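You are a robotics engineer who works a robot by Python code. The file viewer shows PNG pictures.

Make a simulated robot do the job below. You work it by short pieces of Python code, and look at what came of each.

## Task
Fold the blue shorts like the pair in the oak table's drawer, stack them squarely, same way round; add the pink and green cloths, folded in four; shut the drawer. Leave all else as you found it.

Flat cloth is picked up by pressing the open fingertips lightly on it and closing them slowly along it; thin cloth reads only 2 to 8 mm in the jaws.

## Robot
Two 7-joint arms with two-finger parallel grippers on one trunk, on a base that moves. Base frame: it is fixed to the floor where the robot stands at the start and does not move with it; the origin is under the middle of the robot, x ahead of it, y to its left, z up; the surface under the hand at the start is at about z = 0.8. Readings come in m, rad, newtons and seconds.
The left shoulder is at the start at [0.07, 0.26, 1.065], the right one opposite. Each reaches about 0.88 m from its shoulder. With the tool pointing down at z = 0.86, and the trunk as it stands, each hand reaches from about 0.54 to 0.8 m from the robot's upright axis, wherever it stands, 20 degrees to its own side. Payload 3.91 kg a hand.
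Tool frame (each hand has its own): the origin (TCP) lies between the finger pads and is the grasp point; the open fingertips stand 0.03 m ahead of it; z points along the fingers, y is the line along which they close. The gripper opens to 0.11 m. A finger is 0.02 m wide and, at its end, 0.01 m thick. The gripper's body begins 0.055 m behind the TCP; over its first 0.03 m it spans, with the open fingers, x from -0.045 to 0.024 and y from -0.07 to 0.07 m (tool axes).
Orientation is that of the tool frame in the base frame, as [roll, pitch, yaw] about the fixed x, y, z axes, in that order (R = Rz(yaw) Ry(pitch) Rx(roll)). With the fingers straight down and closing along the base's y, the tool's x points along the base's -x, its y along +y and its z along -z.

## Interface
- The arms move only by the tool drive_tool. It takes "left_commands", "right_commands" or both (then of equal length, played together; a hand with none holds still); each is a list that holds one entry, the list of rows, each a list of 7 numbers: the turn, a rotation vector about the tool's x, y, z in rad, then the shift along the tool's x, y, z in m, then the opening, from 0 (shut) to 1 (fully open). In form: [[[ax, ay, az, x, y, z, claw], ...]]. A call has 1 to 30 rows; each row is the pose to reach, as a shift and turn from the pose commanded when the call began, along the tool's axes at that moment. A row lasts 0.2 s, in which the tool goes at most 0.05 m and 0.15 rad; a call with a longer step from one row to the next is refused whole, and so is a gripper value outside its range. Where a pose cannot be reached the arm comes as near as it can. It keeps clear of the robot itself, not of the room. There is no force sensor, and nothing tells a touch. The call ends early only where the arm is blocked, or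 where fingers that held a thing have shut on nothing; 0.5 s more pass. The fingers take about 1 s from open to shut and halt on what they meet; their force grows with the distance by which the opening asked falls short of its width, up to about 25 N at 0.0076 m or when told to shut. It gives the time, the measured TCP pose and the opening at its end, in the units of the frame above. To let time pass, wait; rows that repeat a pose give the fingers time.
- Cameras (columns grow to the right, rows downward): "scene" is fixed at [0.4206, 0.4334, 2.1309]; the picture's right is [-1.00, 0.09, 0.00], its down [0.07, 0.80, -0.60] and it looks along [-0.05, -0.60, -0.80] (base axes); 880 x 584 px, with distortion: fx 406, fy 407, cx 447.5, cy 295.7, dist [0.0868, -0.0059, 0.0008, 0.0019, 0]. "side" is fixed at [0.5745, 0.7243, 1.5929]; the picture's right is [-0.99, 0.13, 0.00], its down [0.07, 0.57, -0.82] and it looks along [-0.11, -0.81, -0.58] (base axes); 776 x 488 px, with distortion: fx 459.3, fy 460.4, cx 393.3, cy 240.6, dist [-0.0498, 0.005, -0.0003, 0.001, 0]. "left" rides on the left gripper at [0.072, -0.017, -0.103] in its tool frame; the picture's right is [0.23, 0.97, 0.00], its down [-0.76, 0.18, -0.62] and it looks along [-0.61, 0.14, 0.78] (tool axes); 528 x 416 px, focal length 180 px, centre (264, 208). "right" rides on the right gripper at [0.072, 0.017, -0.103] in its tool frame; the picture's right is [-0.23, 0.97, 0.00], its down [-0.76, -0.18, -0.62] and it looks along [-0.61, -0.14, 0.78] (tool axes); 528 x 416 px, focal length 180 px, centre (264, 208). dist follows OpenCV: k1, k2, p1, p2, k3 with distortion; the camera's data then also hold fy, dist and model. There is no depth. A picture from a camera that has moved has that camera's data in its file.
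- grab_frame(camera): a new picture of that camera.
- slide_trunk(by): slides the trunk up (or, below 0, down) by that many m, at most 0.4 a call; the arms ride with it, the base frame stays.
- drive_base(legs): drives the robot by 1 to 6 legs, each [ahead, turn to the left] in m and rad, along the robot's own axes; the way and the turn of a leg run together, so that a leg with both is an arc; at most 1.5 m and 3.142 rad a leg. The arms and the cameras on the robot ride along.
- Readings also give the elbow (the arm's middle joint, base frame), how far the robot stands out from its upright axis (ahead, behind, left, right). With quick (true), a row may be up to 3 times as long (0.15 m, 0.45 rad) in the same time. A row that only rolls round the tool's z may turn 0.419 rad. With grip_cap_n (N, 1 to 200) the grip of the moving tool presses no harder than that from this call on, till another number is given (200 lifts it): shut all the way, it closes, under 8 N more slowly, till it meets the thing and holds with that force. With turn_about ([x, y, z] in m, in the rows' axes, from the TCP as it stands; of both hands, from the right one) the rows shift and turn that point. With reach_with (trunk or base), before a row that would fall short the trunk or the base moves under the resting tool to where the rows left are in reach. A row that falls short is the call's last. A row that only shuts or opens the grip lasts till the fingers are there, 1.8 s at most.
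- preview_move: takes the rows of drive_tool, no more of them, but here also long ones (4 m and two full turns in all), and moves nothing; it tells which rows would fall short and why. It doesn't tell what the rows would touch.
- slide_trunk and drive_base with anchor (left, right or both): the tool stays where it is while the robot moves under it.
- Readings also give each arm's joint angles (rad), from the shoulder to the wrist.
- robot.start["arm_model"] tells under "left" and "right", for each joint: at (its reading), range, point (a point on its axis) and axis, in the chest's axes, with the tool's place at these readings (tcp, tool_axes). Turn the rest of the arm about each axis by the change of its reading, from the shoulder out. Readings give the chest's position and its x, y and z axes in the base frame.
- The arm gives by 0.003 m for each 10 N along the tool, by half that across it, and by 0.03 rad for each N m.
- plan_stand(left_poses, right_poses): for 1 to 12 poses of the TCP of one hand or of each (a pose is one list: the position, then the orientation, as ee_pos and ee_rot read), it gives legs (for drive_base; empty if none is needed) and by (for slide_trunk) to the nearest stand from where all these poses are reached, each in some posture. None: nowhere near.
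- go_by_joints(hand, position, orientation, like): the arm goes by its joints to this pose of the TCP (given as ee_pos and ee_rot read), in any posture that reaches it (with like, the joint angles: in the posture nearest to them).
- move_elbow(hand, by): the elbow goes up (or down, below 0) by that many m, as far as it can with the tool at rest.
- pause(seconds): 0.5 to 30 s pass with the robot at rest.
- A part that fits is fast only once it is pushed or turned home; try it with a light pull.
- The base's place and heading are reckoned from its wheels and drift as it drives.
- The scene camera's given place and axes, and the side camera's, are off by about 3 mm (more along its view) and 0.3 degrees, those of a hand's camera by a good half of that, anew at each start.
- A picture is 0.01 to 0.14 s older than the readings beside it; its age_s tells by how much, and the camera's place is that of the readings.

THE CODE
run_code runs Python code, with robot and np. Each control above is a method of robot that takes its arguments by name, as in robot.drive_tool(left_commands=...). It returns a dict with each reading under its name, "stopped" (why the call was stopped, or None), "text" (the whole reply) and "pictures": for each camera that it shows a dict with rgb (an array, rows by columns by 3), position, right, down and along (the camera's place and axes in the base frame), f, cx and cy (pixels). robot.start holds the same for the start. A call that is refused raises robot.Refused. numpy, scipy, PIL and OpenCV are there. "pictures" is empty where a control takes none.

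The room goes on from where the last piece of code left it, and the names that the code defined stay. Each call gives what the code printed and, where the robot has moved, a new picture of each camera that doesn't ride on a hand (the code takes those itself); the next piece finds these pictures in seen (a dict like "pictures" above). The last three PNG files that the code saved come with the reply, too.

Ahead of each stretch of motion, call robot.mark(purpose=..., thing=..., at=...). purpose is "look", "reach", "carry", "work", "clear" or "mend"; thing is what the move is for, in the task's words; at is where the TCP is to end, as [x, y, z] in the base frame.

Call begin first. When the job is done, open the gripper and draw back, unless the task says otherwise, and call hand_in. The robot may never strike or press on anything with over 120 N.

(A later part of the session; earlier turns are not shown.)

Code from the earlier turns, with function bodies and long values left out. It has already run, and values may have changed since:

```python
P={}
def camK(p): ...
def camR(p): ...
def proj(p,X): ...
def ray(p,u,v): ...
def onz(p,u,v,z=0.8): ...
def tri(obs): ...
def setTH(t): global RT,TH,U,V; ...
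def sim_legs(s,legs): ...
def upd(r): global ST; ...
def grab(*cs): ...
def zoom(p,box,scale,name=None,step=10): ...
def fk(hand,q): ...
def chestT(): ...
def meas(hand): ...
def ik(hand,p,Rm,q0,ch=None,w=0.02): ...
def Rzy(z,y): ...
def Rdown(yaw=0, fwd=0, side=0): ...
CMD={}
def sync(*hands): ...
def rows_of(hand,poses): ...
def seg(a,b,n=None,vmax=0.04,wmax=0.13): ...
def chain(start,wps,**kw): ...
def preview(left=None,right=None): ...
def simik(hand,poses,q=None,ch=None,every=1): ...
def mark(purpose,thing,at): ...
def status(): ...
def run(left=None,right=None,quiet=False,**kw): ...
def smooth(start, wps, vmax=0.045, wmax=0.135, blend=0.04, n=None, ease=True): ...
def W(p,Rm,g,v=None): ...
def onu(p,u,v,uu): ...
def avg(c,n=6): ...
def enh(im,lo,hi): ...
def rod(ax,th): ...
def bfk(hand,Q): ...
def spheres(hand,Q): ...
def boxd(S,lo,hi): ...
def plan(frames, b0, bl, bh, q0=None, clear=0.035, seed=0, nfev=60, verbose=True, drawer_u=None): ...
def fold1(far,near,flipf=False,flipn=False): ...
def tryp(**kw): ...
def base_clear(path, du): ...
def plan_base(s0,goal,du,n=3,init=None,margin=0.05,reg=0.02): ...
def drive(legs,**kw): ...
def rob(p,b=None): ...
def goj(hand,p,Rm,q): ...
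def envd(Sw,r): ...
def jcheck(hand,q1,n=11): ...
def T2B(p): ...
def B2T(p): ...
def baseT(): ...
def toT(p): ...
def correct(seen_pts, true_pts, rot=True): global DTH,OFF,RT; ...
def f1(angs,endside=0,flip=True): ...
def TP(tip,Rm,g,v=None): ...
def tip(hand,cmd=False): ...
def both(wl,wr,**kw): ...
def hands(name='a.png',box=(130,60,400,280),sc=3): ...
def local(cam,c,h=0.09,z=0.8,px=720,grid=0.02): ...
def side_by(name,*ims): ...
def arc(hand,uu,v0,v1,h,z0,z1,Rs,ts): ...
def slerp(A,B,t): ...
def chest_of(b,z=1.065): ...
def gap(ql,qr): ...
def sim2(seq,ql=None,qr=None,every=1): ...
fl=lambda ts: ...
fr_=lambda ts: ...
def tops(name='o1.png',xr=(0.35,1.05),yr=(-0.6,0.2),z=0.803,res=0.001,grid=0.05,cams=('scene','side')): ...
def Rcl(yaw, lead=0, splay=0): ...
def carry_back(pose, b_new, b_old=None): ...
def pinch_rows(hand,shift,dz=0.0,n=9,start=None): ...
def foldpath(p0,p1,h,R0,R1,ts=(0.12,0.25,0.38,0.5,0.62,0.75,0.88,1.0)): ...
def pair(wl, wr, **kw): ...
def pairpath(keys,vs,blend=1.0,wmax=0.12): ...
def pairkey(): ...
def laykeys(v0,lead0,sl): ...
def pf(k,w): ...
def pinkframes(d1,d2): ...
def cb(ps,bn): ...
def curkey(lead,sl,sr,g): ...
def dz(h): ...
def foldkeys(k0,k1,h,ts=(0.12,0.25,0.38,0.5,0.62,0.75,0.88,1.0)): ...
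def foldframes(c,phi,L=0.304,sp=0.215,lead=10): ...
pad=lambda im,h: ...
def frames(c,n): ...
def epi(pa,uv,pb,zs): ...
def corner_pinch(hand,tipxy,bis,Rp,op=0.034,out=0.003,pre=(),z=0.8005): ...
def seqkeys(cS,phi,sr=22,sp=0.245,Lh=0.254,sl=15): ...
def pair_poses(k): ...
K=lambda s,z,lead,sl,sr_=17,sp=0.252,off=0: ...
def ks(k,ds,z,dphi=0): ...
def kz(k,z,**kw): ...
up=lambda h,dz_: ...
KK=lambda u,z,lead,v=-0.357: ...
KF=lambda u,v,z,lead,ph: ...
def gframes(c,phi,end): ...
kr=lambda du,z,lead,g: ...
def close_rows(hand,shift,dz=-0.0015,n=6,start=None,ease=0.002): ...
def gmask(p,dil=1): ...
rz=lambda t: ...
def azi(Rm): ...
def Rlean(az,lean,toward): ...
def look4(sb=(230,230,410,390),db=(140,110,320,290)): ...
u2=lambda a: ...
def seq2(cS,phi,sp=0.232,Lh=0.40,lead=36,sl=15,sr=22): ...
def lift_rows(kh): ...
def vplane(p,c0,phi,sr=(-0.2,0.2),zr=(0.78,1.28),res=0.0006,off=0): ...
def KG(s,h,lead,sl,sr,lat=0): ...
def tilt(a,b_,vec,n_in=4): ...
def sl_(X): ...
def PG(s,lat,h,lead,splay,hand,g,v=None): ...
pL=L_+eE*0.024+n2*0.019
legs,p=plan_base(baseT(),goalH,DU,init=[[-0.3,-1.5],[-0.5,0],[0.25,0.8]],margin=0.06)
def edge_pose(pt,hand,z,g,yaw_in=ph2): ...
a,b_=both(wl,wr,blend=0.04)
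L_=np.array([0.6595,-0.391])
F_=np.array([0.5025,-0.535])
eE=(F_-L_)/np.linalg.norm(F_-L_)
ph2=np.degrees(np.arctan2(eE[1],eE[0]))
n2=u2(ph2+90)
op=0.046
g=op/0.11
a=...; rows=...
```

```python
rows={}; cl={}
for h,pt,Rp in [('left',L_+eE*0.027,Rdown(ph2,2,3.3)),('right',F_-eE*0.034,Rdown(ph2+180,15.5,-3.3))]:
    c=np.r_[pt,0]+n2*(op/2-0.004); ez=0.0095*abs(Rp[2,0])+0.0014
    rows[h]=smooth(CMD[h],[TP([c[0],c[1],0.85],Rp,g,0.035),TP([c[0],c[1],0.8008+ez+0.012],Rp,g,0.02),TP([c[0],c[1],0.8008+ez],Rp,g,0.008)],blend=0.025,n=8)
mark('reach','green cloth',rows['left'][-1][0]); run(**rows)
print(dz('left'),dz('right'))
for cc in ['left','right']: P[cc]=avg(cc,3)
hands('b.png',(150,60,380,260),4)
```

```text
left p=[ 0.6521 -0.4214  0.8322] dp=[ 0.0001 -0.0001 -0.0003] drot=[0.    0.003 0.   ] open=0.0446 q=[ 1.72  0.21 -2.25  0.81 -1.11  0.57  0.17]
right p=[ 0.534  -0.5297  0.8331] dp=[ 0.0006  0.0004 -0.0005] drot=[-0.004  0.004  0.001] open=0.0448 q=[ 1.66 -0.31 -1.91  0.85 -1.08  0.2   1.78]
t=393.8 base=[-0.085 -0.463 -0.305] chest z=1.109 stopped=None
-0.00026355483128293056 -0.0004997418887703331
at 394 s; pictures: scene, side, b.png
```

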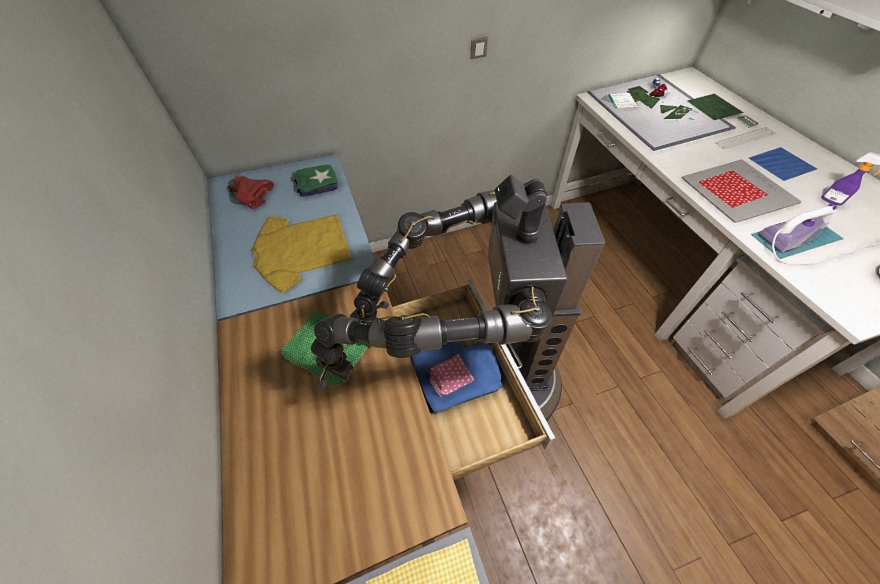

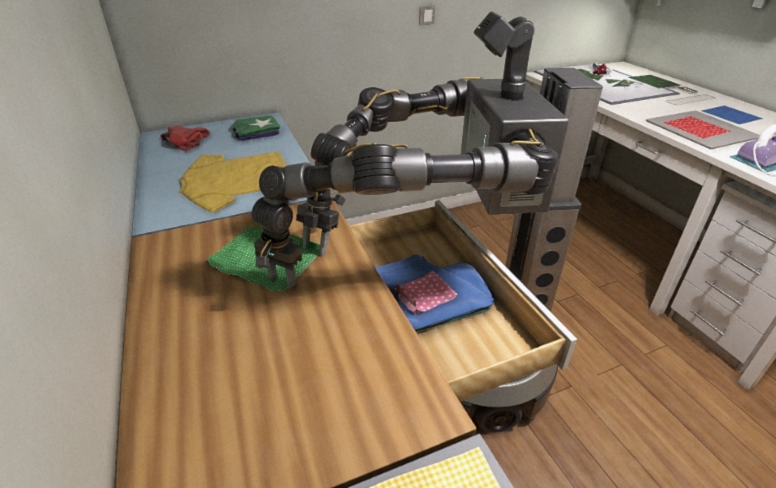

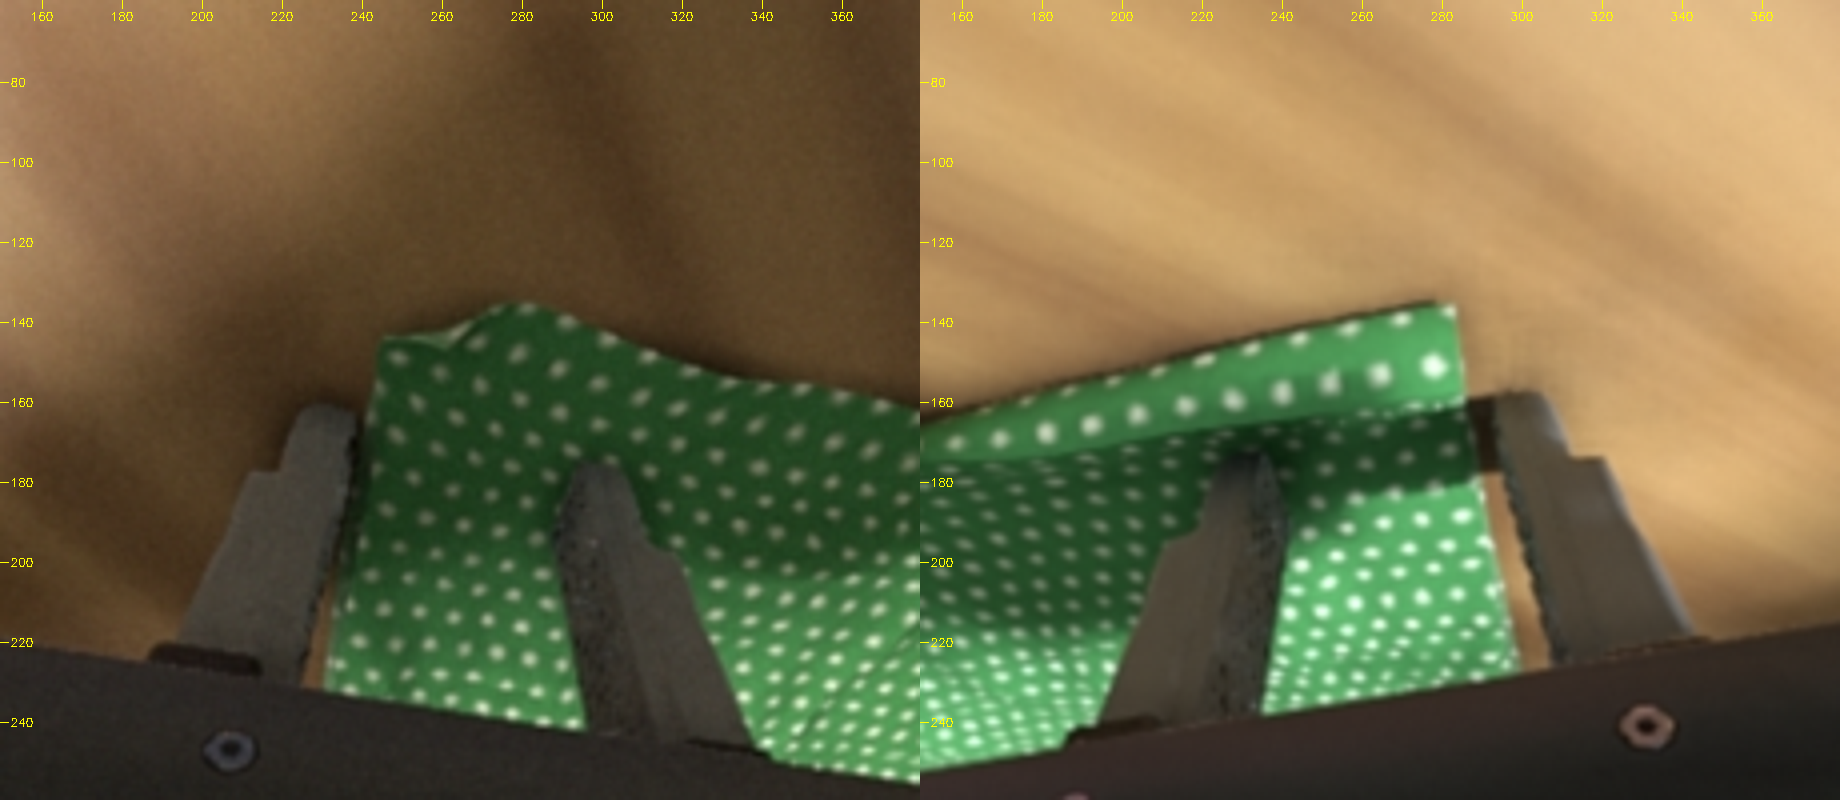

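```python
run(**{h:[[CMD[h][0]+[0,0,-0.003],CMD[h][1],g]] for h in CMD},quiet=True); z1=(dz('left'),dz('right')); print(z1)
rows={}
for h,zz in zip(['left','right'],z1):
    extra=float(np.clip(zz-0.0014,-0.002,0.001))
    rows[h]=close_rows(h,n2*op*0.33,dz=extra,n=7,ease=0.003)[1:]
run(**rows); print(dz('left'),dz('right'))
for cc in ['left','right']: P[cc]=avg(cc,3)
hands('b.png',(150,60,380,260),4)
```

```text
(np.float64(0.002636445168716972), np.float64(0.0025002581112296696))
left p=[ 0.6623 -0.4324  0.8329] dp=[ 0.      0.     -0.0006] drot=[-0.001  0.002 -0.003] open=0.0000 q=[ 1.7   0.14 -2.32  0.67 -1.1   0.68  0.13]
right p=[ 0.5436 -0.5413  0.8342] dp=[-0.      0.     -0.0004] drot=[ 0.    -0.     0.001] open=0.0023 q=[ 1.65 -0.3  -1.92  0.8  -1.08  0.22  1.74]
t=396.7 base=[-0.085 -0.463 -0.305] chest z=1.109 stopped=None
-0.0005635548312830085 -0.0003997418887702331
at 397 s; pictures: scene, side, b.png
```

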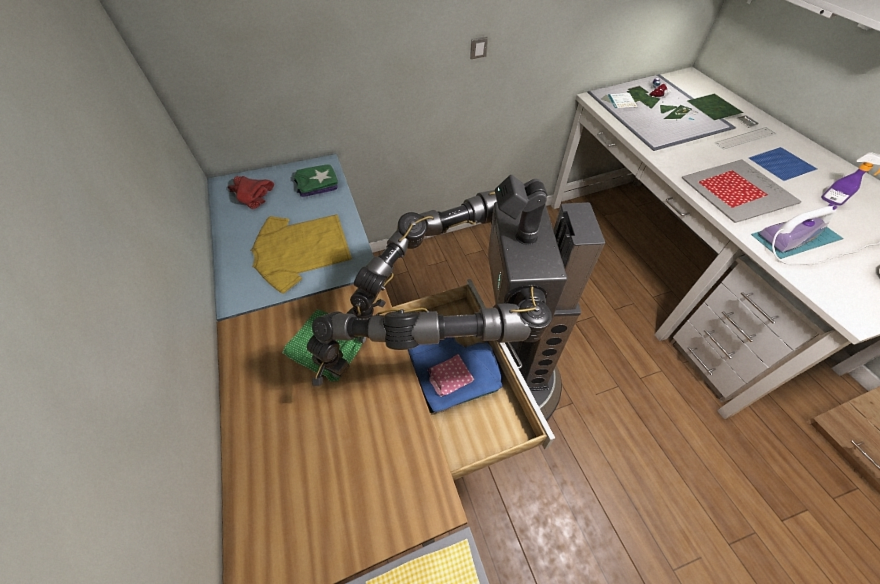

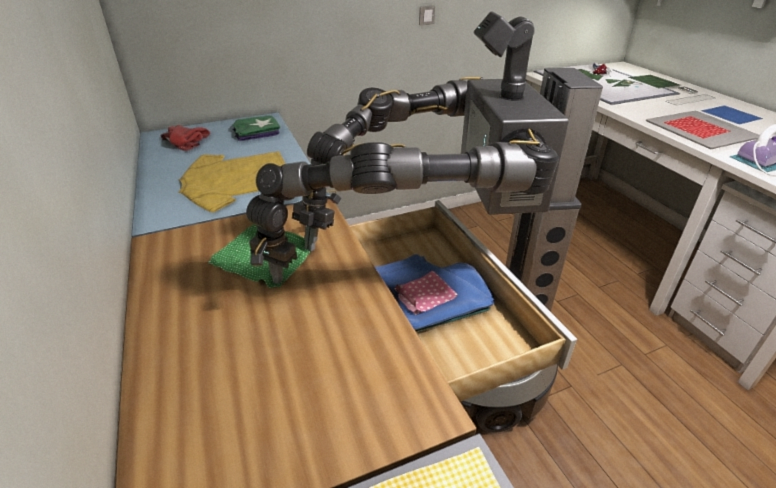

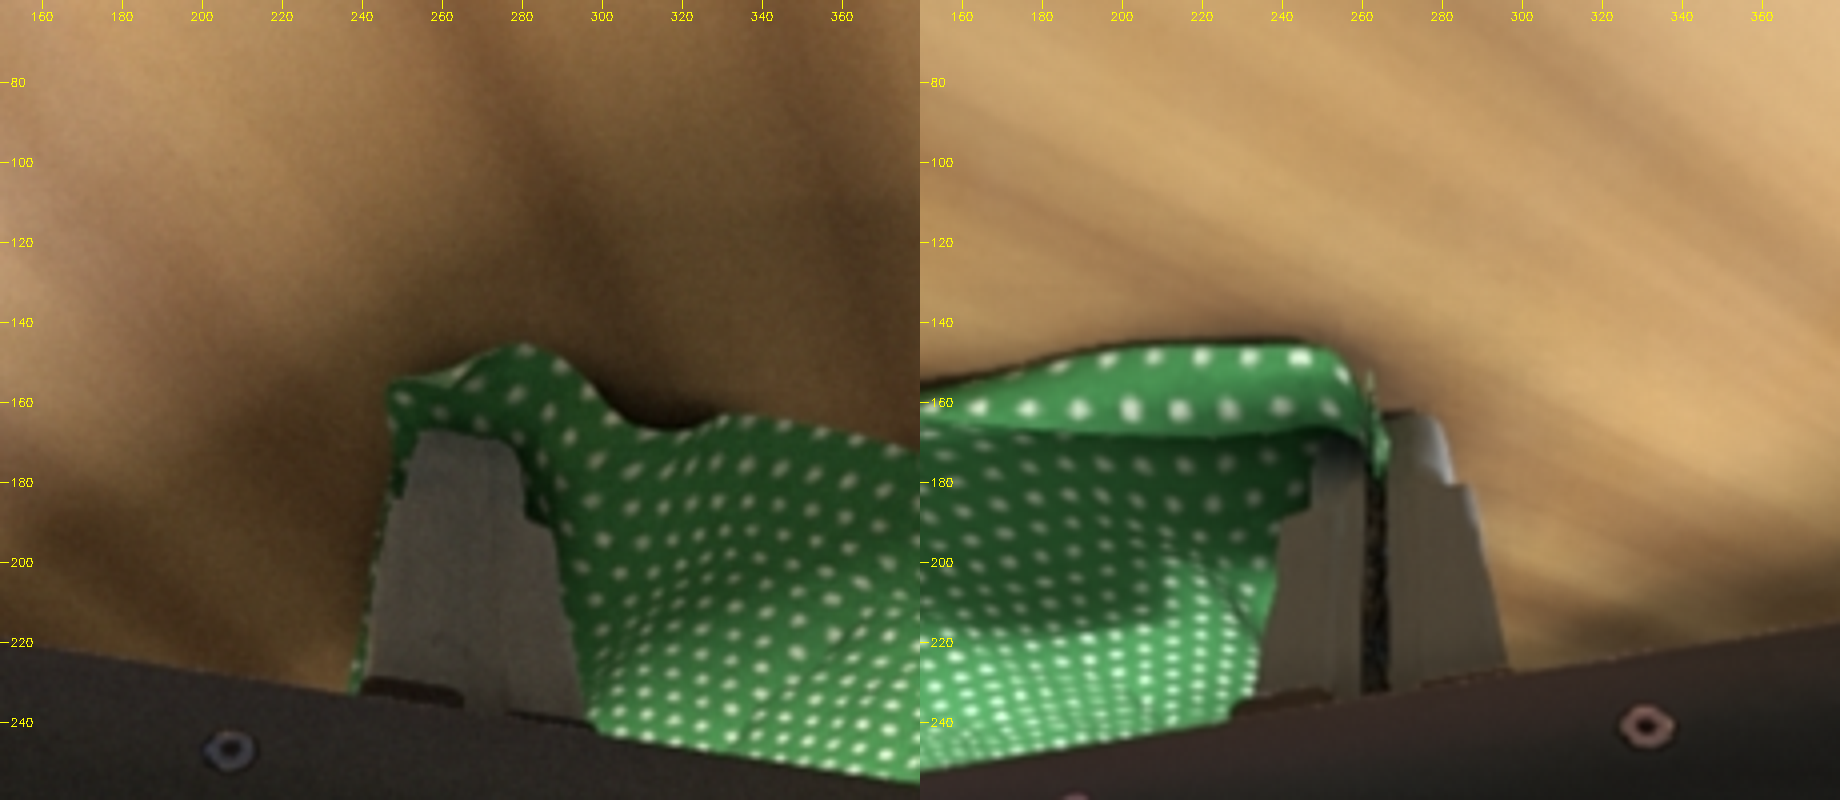

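```python
pl=toT(P['left']); tl=tip('left')
def el(X): X=np.array(X)-tl; return np.round([X@np.r_[eE,0],X@n2],4)
for q in [(246,156),(247,170),(243,200),(238,230),(280,146),(300,161),(330,163),(380,171)]: X=onz(pl,*q,0.803); print(q,X.round(4),el(X))
print(tl,tip('right'))
side_by('a.png',local('left',(0.63,-0.47),0.09,0.803,900,0.01),local('right',(0.60,-0.50),0.09,0.803,900,0.01))
```

```text
(246, 156) [ 0.6631 -0.4095  0.803 ] [-0.0171 -0.0181]
(247, 170) [ 0.6563 -0.4195  0.803 ] [-0.0054 -0.0153]
(243, 200) [ 0.6342 -0.4418  0.803 ] [ 0.0259 -0.0138]
(238, 230) [ 0.6043 -0.4706  0.803 ] [ 0.0675 -0.0128]
(280, 146) [ 0.6884 -0.418   0.803 ] [-0.03    0.0053]
(300, 161) [ 0.6951 -0.4377  0.803 ] [-0.0216  0.0243]
(330, 163) [ 0.7141 -0.4537  0.803 ] [-0.0249  0.0489]
(380, 171) [ 0.7465 -0.4862  0.803 ] [-0.0268  0.0948]
[ 0.6627 -0.4344  0.803 ] [ 0.5506 -0.5372  0.8053]
at 397 s; pictures: a.png
```

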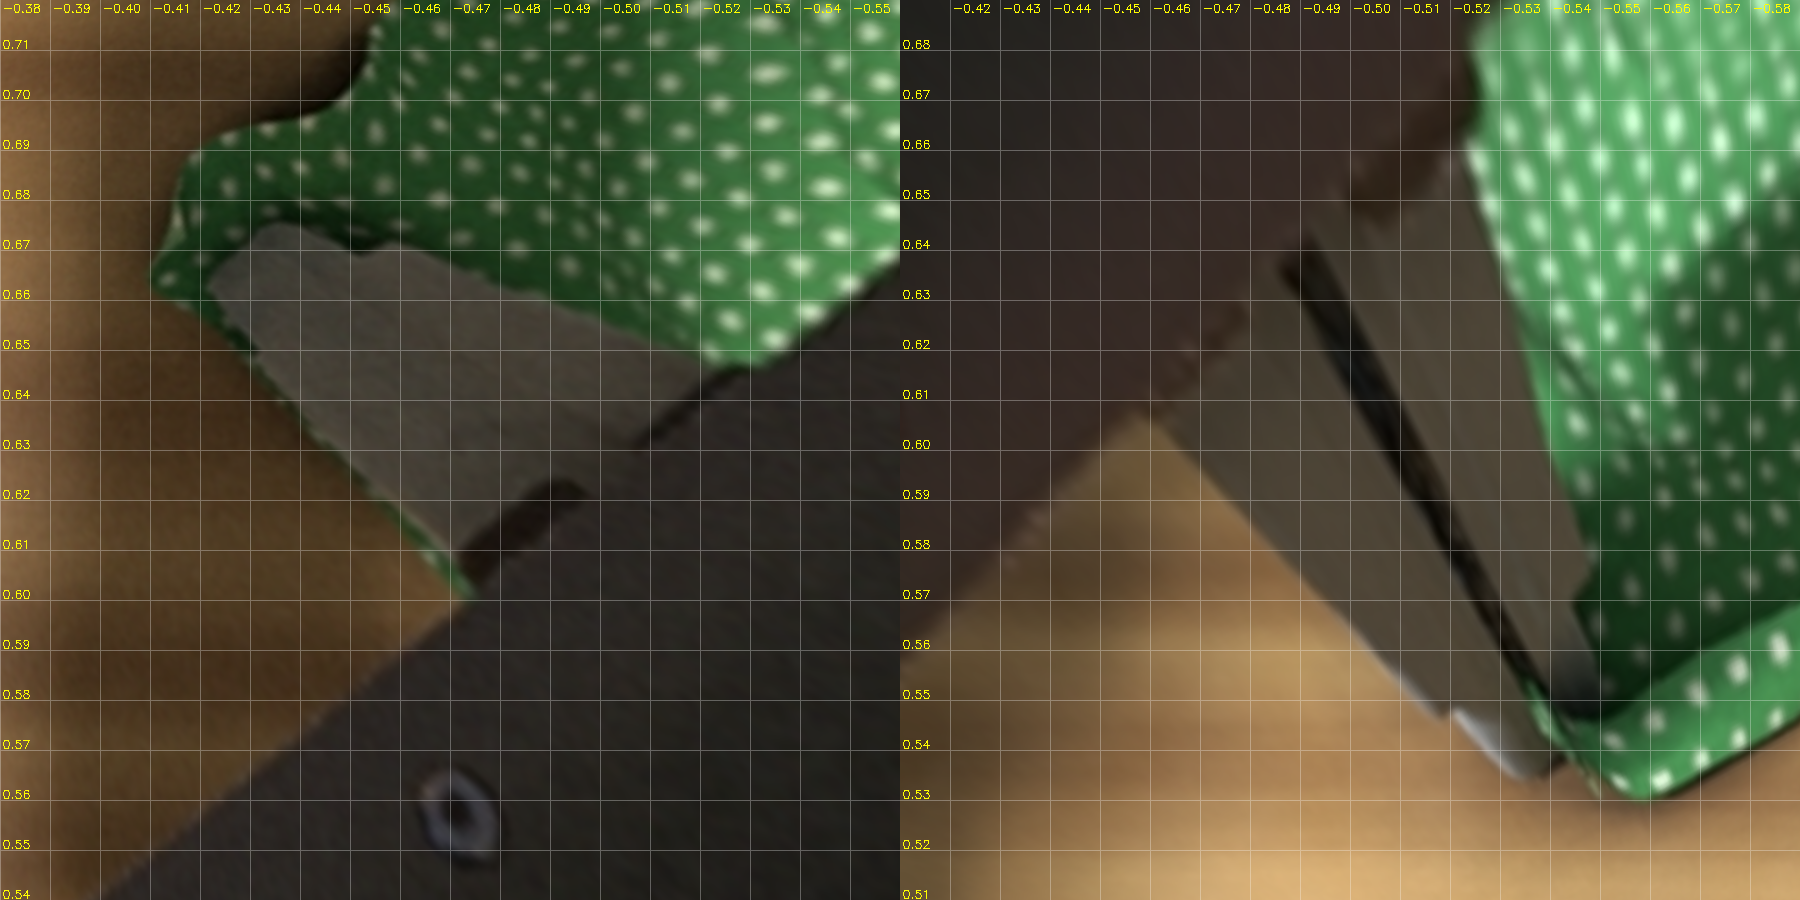

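```python
op=0.052; g=op/0.11; e3=np.r_[eE,0]
c=tl+e3*0.008+n2*(-0.0205+op/2); ld=lambda o:min(4.0,np.degrees(0.0016/(o+0.01)))
Rp=Rdown(ph2,2,ld(op))
a=smooth(CMD['left'],[TP([tl[0],tl[1],0.818],Rp,0.05,0.012),TP([c[0],c[1],0.822],Rp,g,0.004),TP([c[0],c[1],0.812],Rp,g,0.008),TP([c[0],c[1],0.8005],Rp,g,0.008)],blend=0.02)
print(len(a),[round(x[2],2) for x in a])
mark('mend','green cloth',a[-1][0]); run(left=a); print(dz('left'))
P['left']=avg('left',3); side_by('b.png',zoom(P['left'],(150,60,380,260),4,None,20))
```

```text
8 [np.float64(0.02), np.float64(0.08), np.float64(0.23), np.float64(0.38), np.float64(0.47), np.float64(0.47), np.float64(0.47), 0.47]
left p=[ 0.6605 -0.4421  0.8323] dp=[-0.0002  0.0005  0.0018] drot=[-0.003  0.    -0.003] open=0.0522 q=[ 1.68  0.06 -2.42  0.56 -1.1   0.78  0.13]
right p=[ 0.5432 -0.5413  0.8346] dp=[-0.0004  0.      0.    ] drot=[-0.    -0.002  0.   ] open=0.0023 q=[ 1.65 -0.3  -1.92  0.8  -1.08  0.22  1.74]
t=398.8 base=[-0.085 -0.463 -0.305] chest z=1.109 stopped=None
0.0018282581441591006
at 399 s; pictures: scene, side, b.png
```

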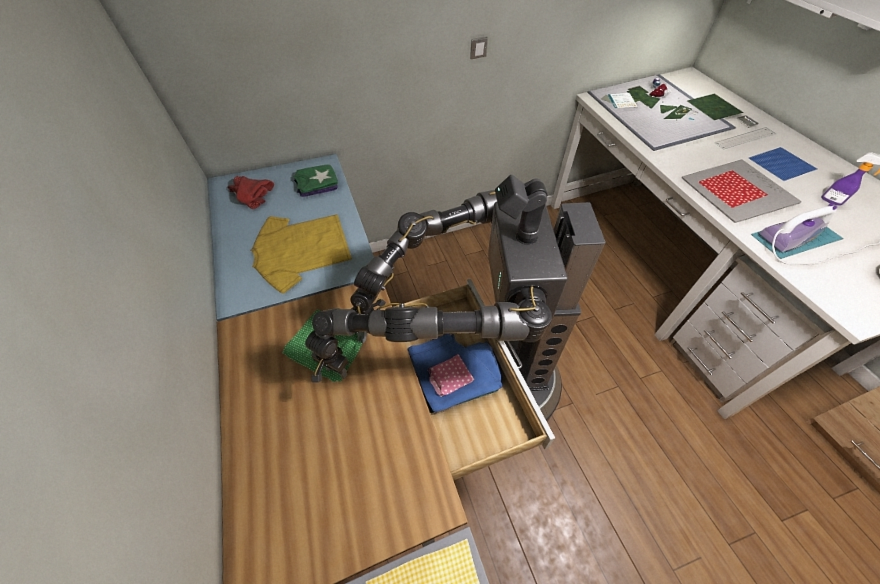

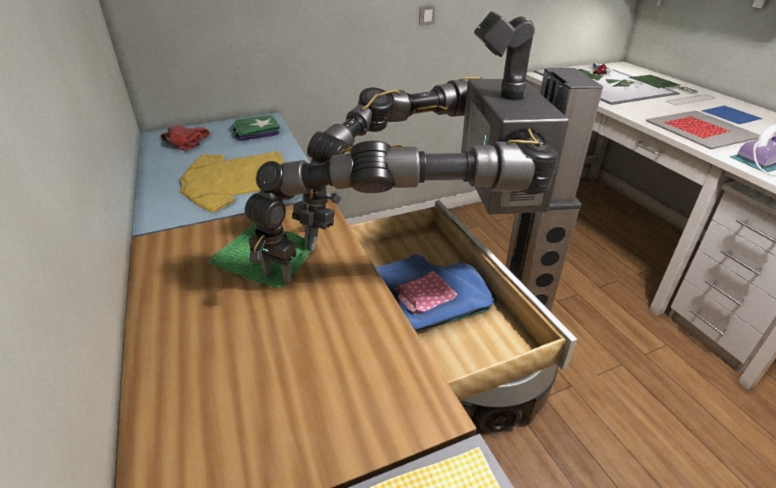

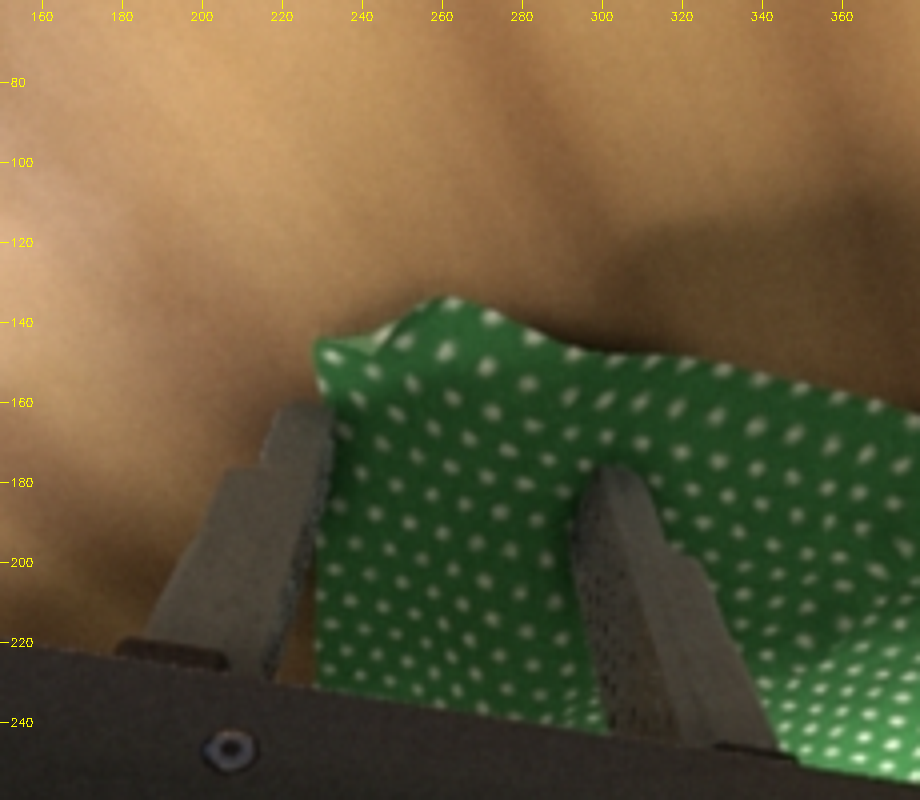

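```python
c=CMD['left'][0]+0.03*CMD['left'][1][:,2]; n=8; rl=[]
for k in range(1,n+1):
    f=k/n; o=op*(1-f); rl.append(TP(c+n2*op*0.33*f,Rdown(ph2,2,ld(o)),o/0.11))
q=rl[-1]; rl+=[[q[0]+[0,0,0.002],q[1],0.0],[q[0]+[0,0,0.0035],q[1],0.0]]
run(left=rl); print(dz('left'))
for cc in ['left','right']: P[cc]=avg(cc,3)
hands('b.png',(150,60,380,260),4)
```

```text
left p=[ 0.672  -0.454   0.8332] dp=[ 0.0005  0.0003 -0.0007] drot=[0.004 0.004 0.   ] open=0.0021 q=[ 1.66  0.02 -2.47  0.48 -1.04  0.84  0.15]
right p=[ 0.5436 -0.5412  0.8343] dp=[ 0.      0.0001 -0.0003] drot=[ 0.    -0.     0.001] open=0.0023 q=[ 1.65 -0.3  -1.92  0.8  -1.08  0.22  1.74]
t=401.2 base=[-0.085 -0.463 -0.305] chest z=1.109 stopped=None
-0.0007086908358103772
at 401 s; pictures: scene, side, b.png
```

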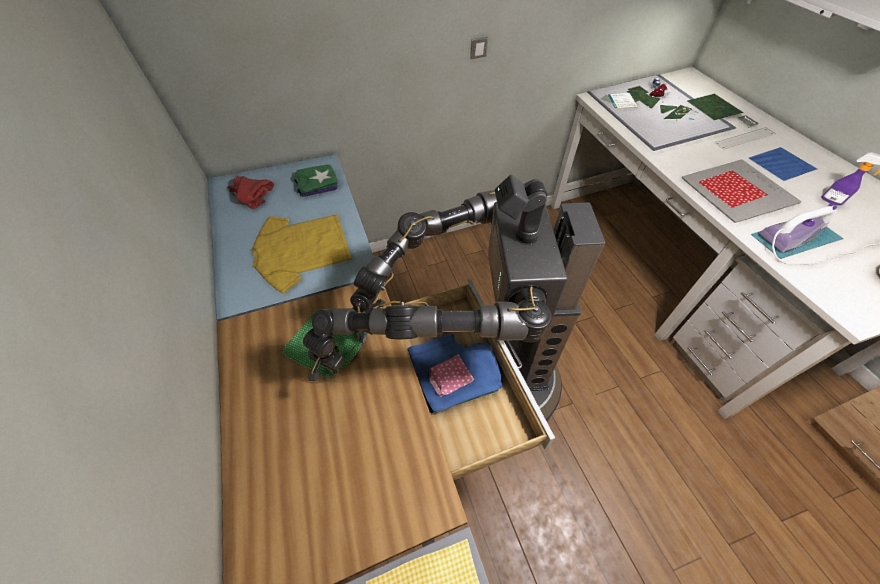

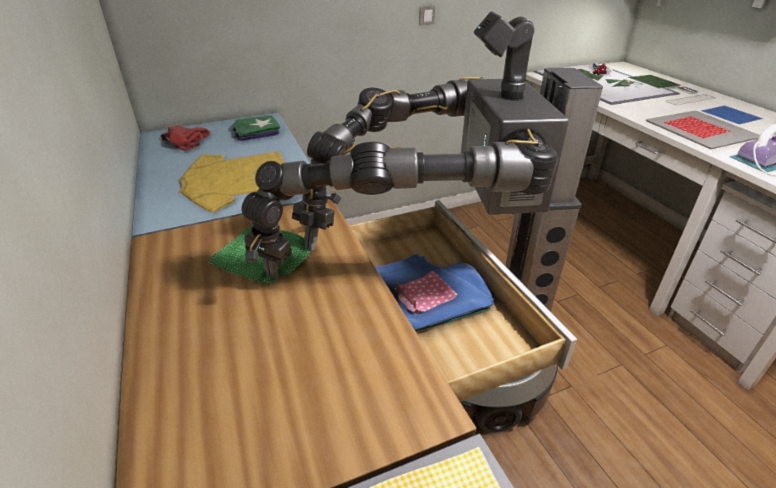

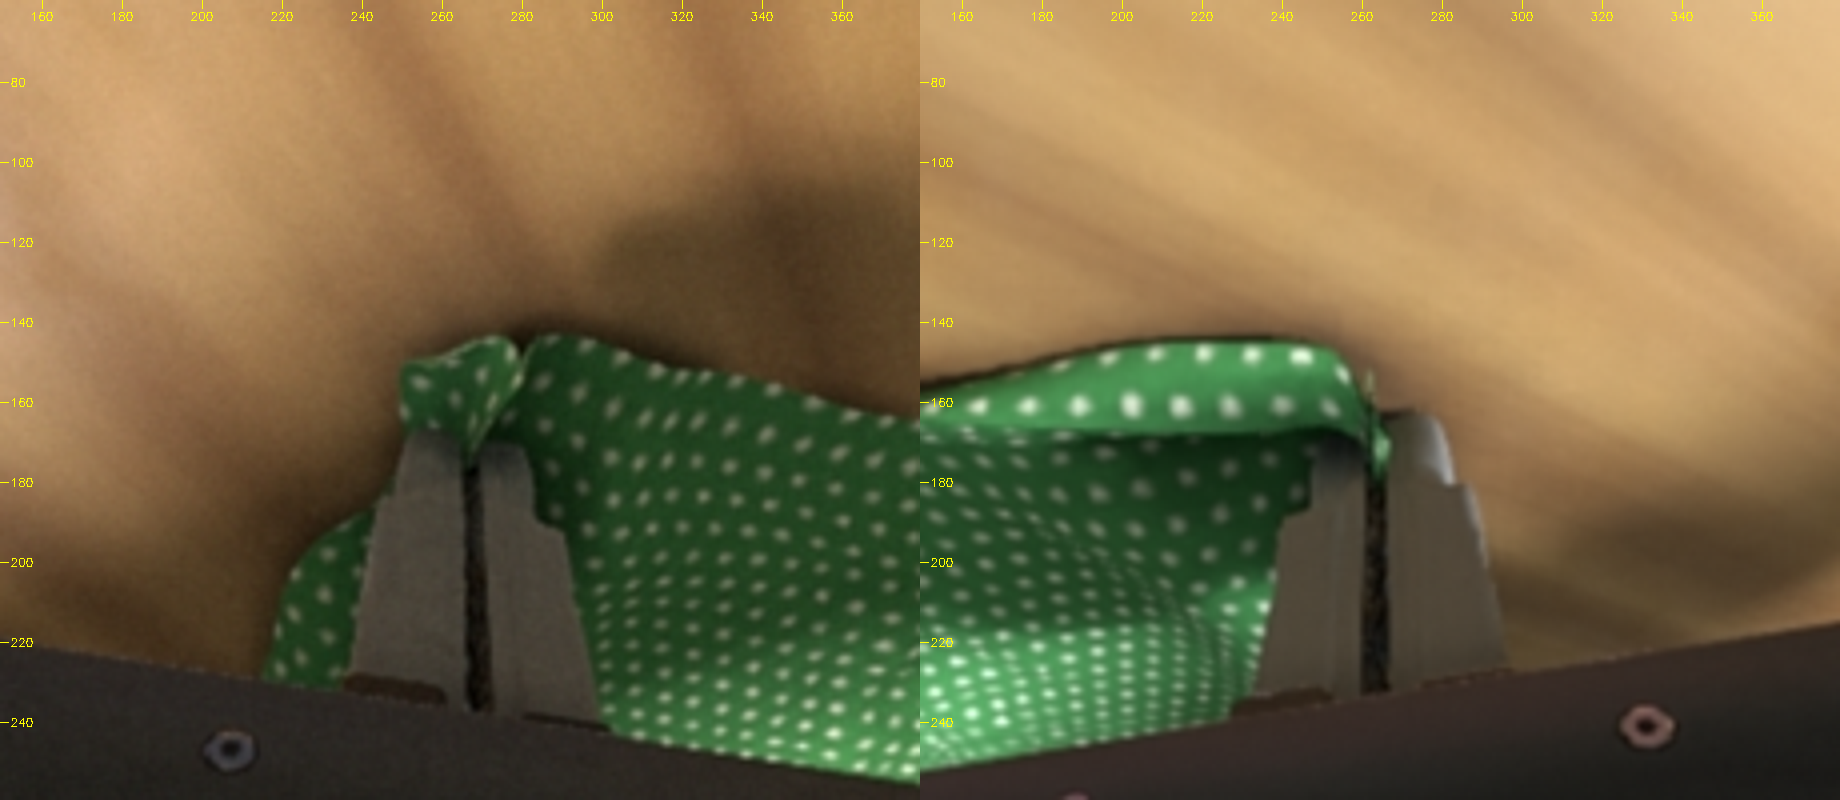

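```python
tl,tr_=tip('left'),tip('right'); spE=(tr_-tl)@e3; cE=(tl+tr_)/2; print(spE,(tl-tr_)@n2)
def PP(c,phi,lead,sl,sr,sp,offn,offz,g=0):
    d=u2(phi); n_=u2(phi+90); c=np.array(c,float); o=n_*offn+np.array([0,0,offz])
    return TP(c-d*sp/2+o/2,Rdown(phi,sl,lead),g),TP(c+d*sp/2-o/2,Rdown(phi+180,sr,-lead),g)
k1=PP(cE+n2*0.004+[0,0,0.035],ph2,8,2,16,spE,0.014,-0.012); k2=PP(cE+n2*0.012+[0,0,0.095],ph2+2,14,3,18,spE,0.005,-0.022)
a,b_=both([k1[0]+[0.02],k2[0]+[0.03]],[k1[1]+[0.02],k2[1]+[0.03]],blend=0.03)
if tryp(left=a,right=b_):
    mark('carry','green cloth',a[-1][0]); run(left=a,right=b_)
for c in ['scene','side','left','right']: P[c]=avg(c,3)
hands('b.png',(110,20,420,260),3); side_by('a.png',zoom(P['side'],(195,190,335,300),8,None,10))
```

```text
0.14451749495219565 0.022655516436789282
6 every row is in reach
left p=[ 0.6693 -0.4499  0.9173] dp=[ 0.0003  0.0004 -0.0001] drot=[ 0.     0.002 -0.003] open=0.0021 q=[ 1.83  0.3  -2.05  0.9  -1.13  0.45  0.22]
right p=[ 0.5554 -0.5554  0.938 ] dp=[ 0.0005  0.0001 -0.    ] drot=[-0.002  0.002  0.006] open=0.0023 q=[ 1.85 -0.26 -1.88  0.96 -1.15  0.14  1.82]
t=403.0 base=[-0.085 -0.463 -0.305] chest z=1.111 stopped=None
at 403 s; pictures: scene, side, b.png, a.png
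```

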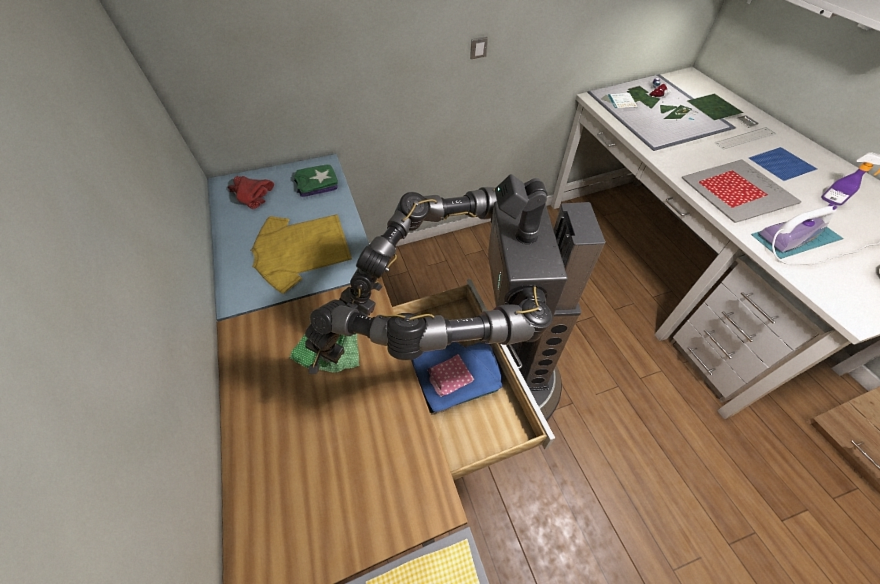

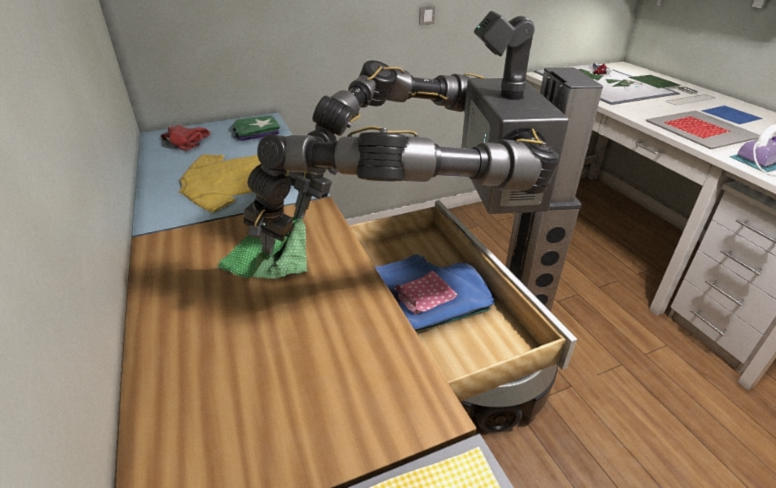

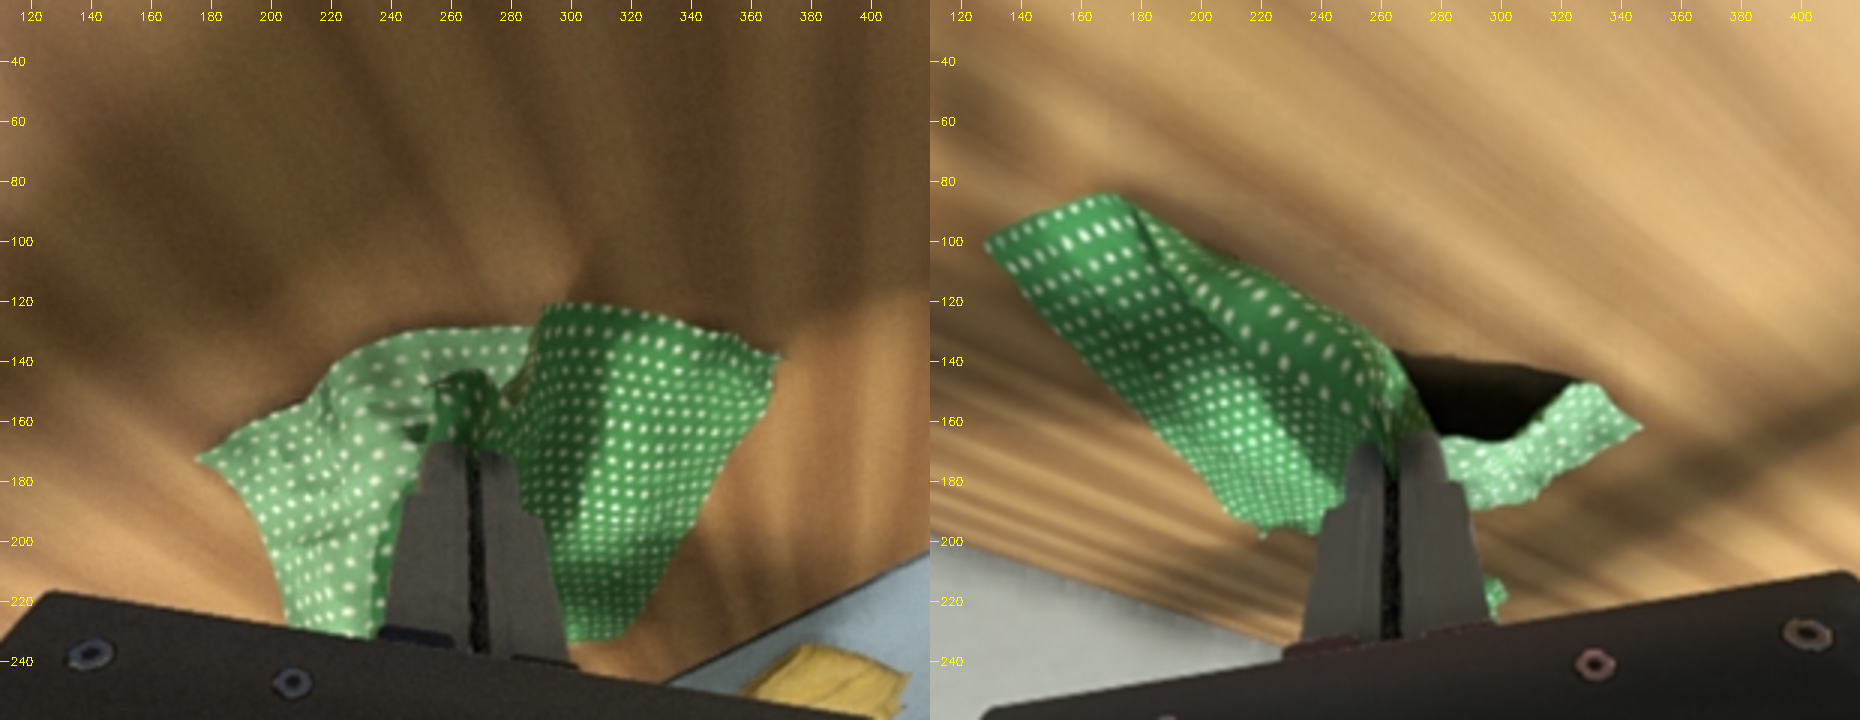

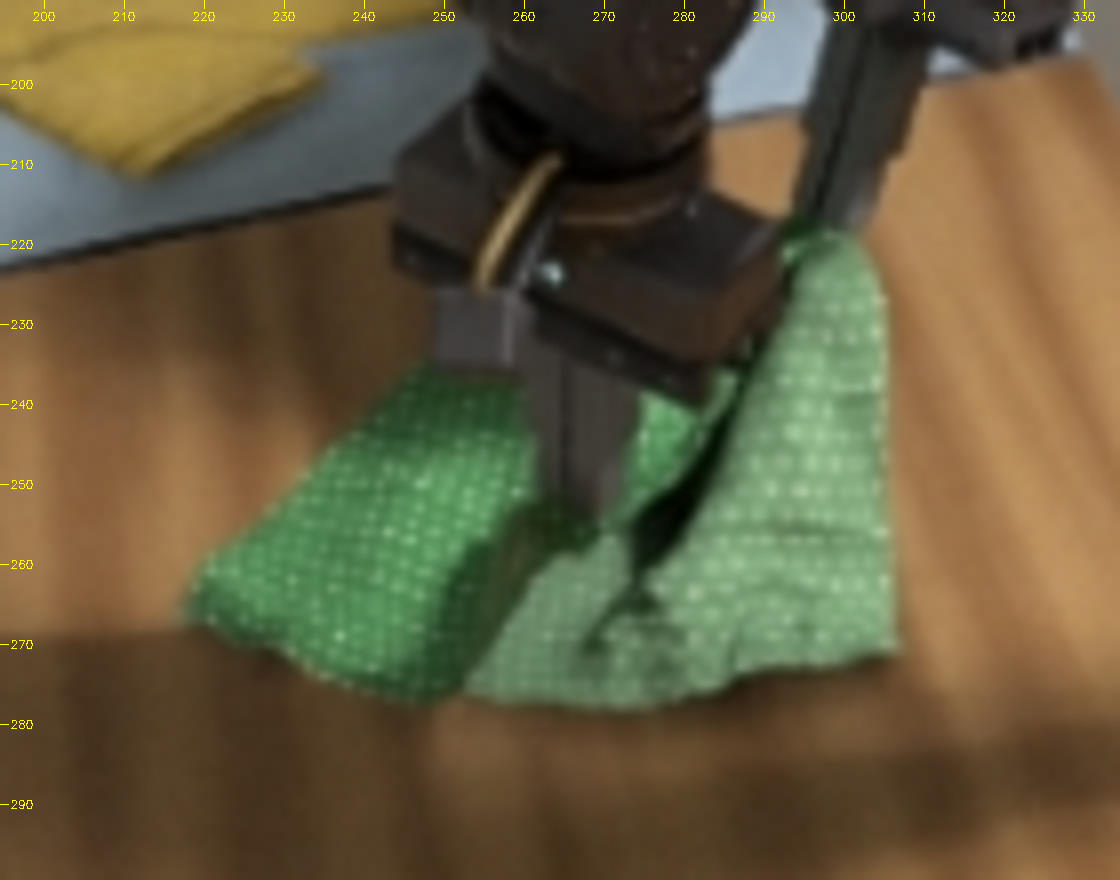

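```python
pl,pr,ps,pc=[toT(P[c]) for c in ['left','right','side','scene']]
print('C2',tri([(pl,175,172),(pr,346,162),(ps,307,271)]))
print('far loose',tri([(pl,369,139),(pr,221,198),(ps,218,265)]))
print('far fold',onz(pr,128,101,0.805))
print(tip('left'),tip('right'))
side_by('a.png',local('left',(0.66,-0.56),0.2,0.803,900,0.02),local('right',(0.66,-0.56),0.2,0.803,900,0.02))
side_by('c.png',local('scene',(0.66,-0.56),0.2,0.803,900,0.02),local('side',(0.66,-0.56),0.2,0.803,900,0.02))
```

```text
C2 (array([ 0.582 , -0.4355,  0.8087]), [array([ 0.9, -1.2]), array([-1.7,  1.1]), array([ 1.4, -0.3])])
far loose (array([ 0.806 , -0.5562,  0.8073]), [array([-0. , -0.8]), array([-1.3,  0.8]), array([0.9, 0.5])])
far fold [ 0.6641 -0.7168  0.805 ]
[ 0.6732 -0.4562  0.8882] [ 0.5669 -0.5543  0.9103]
at 403 s; pictures: a.png, c.png
```

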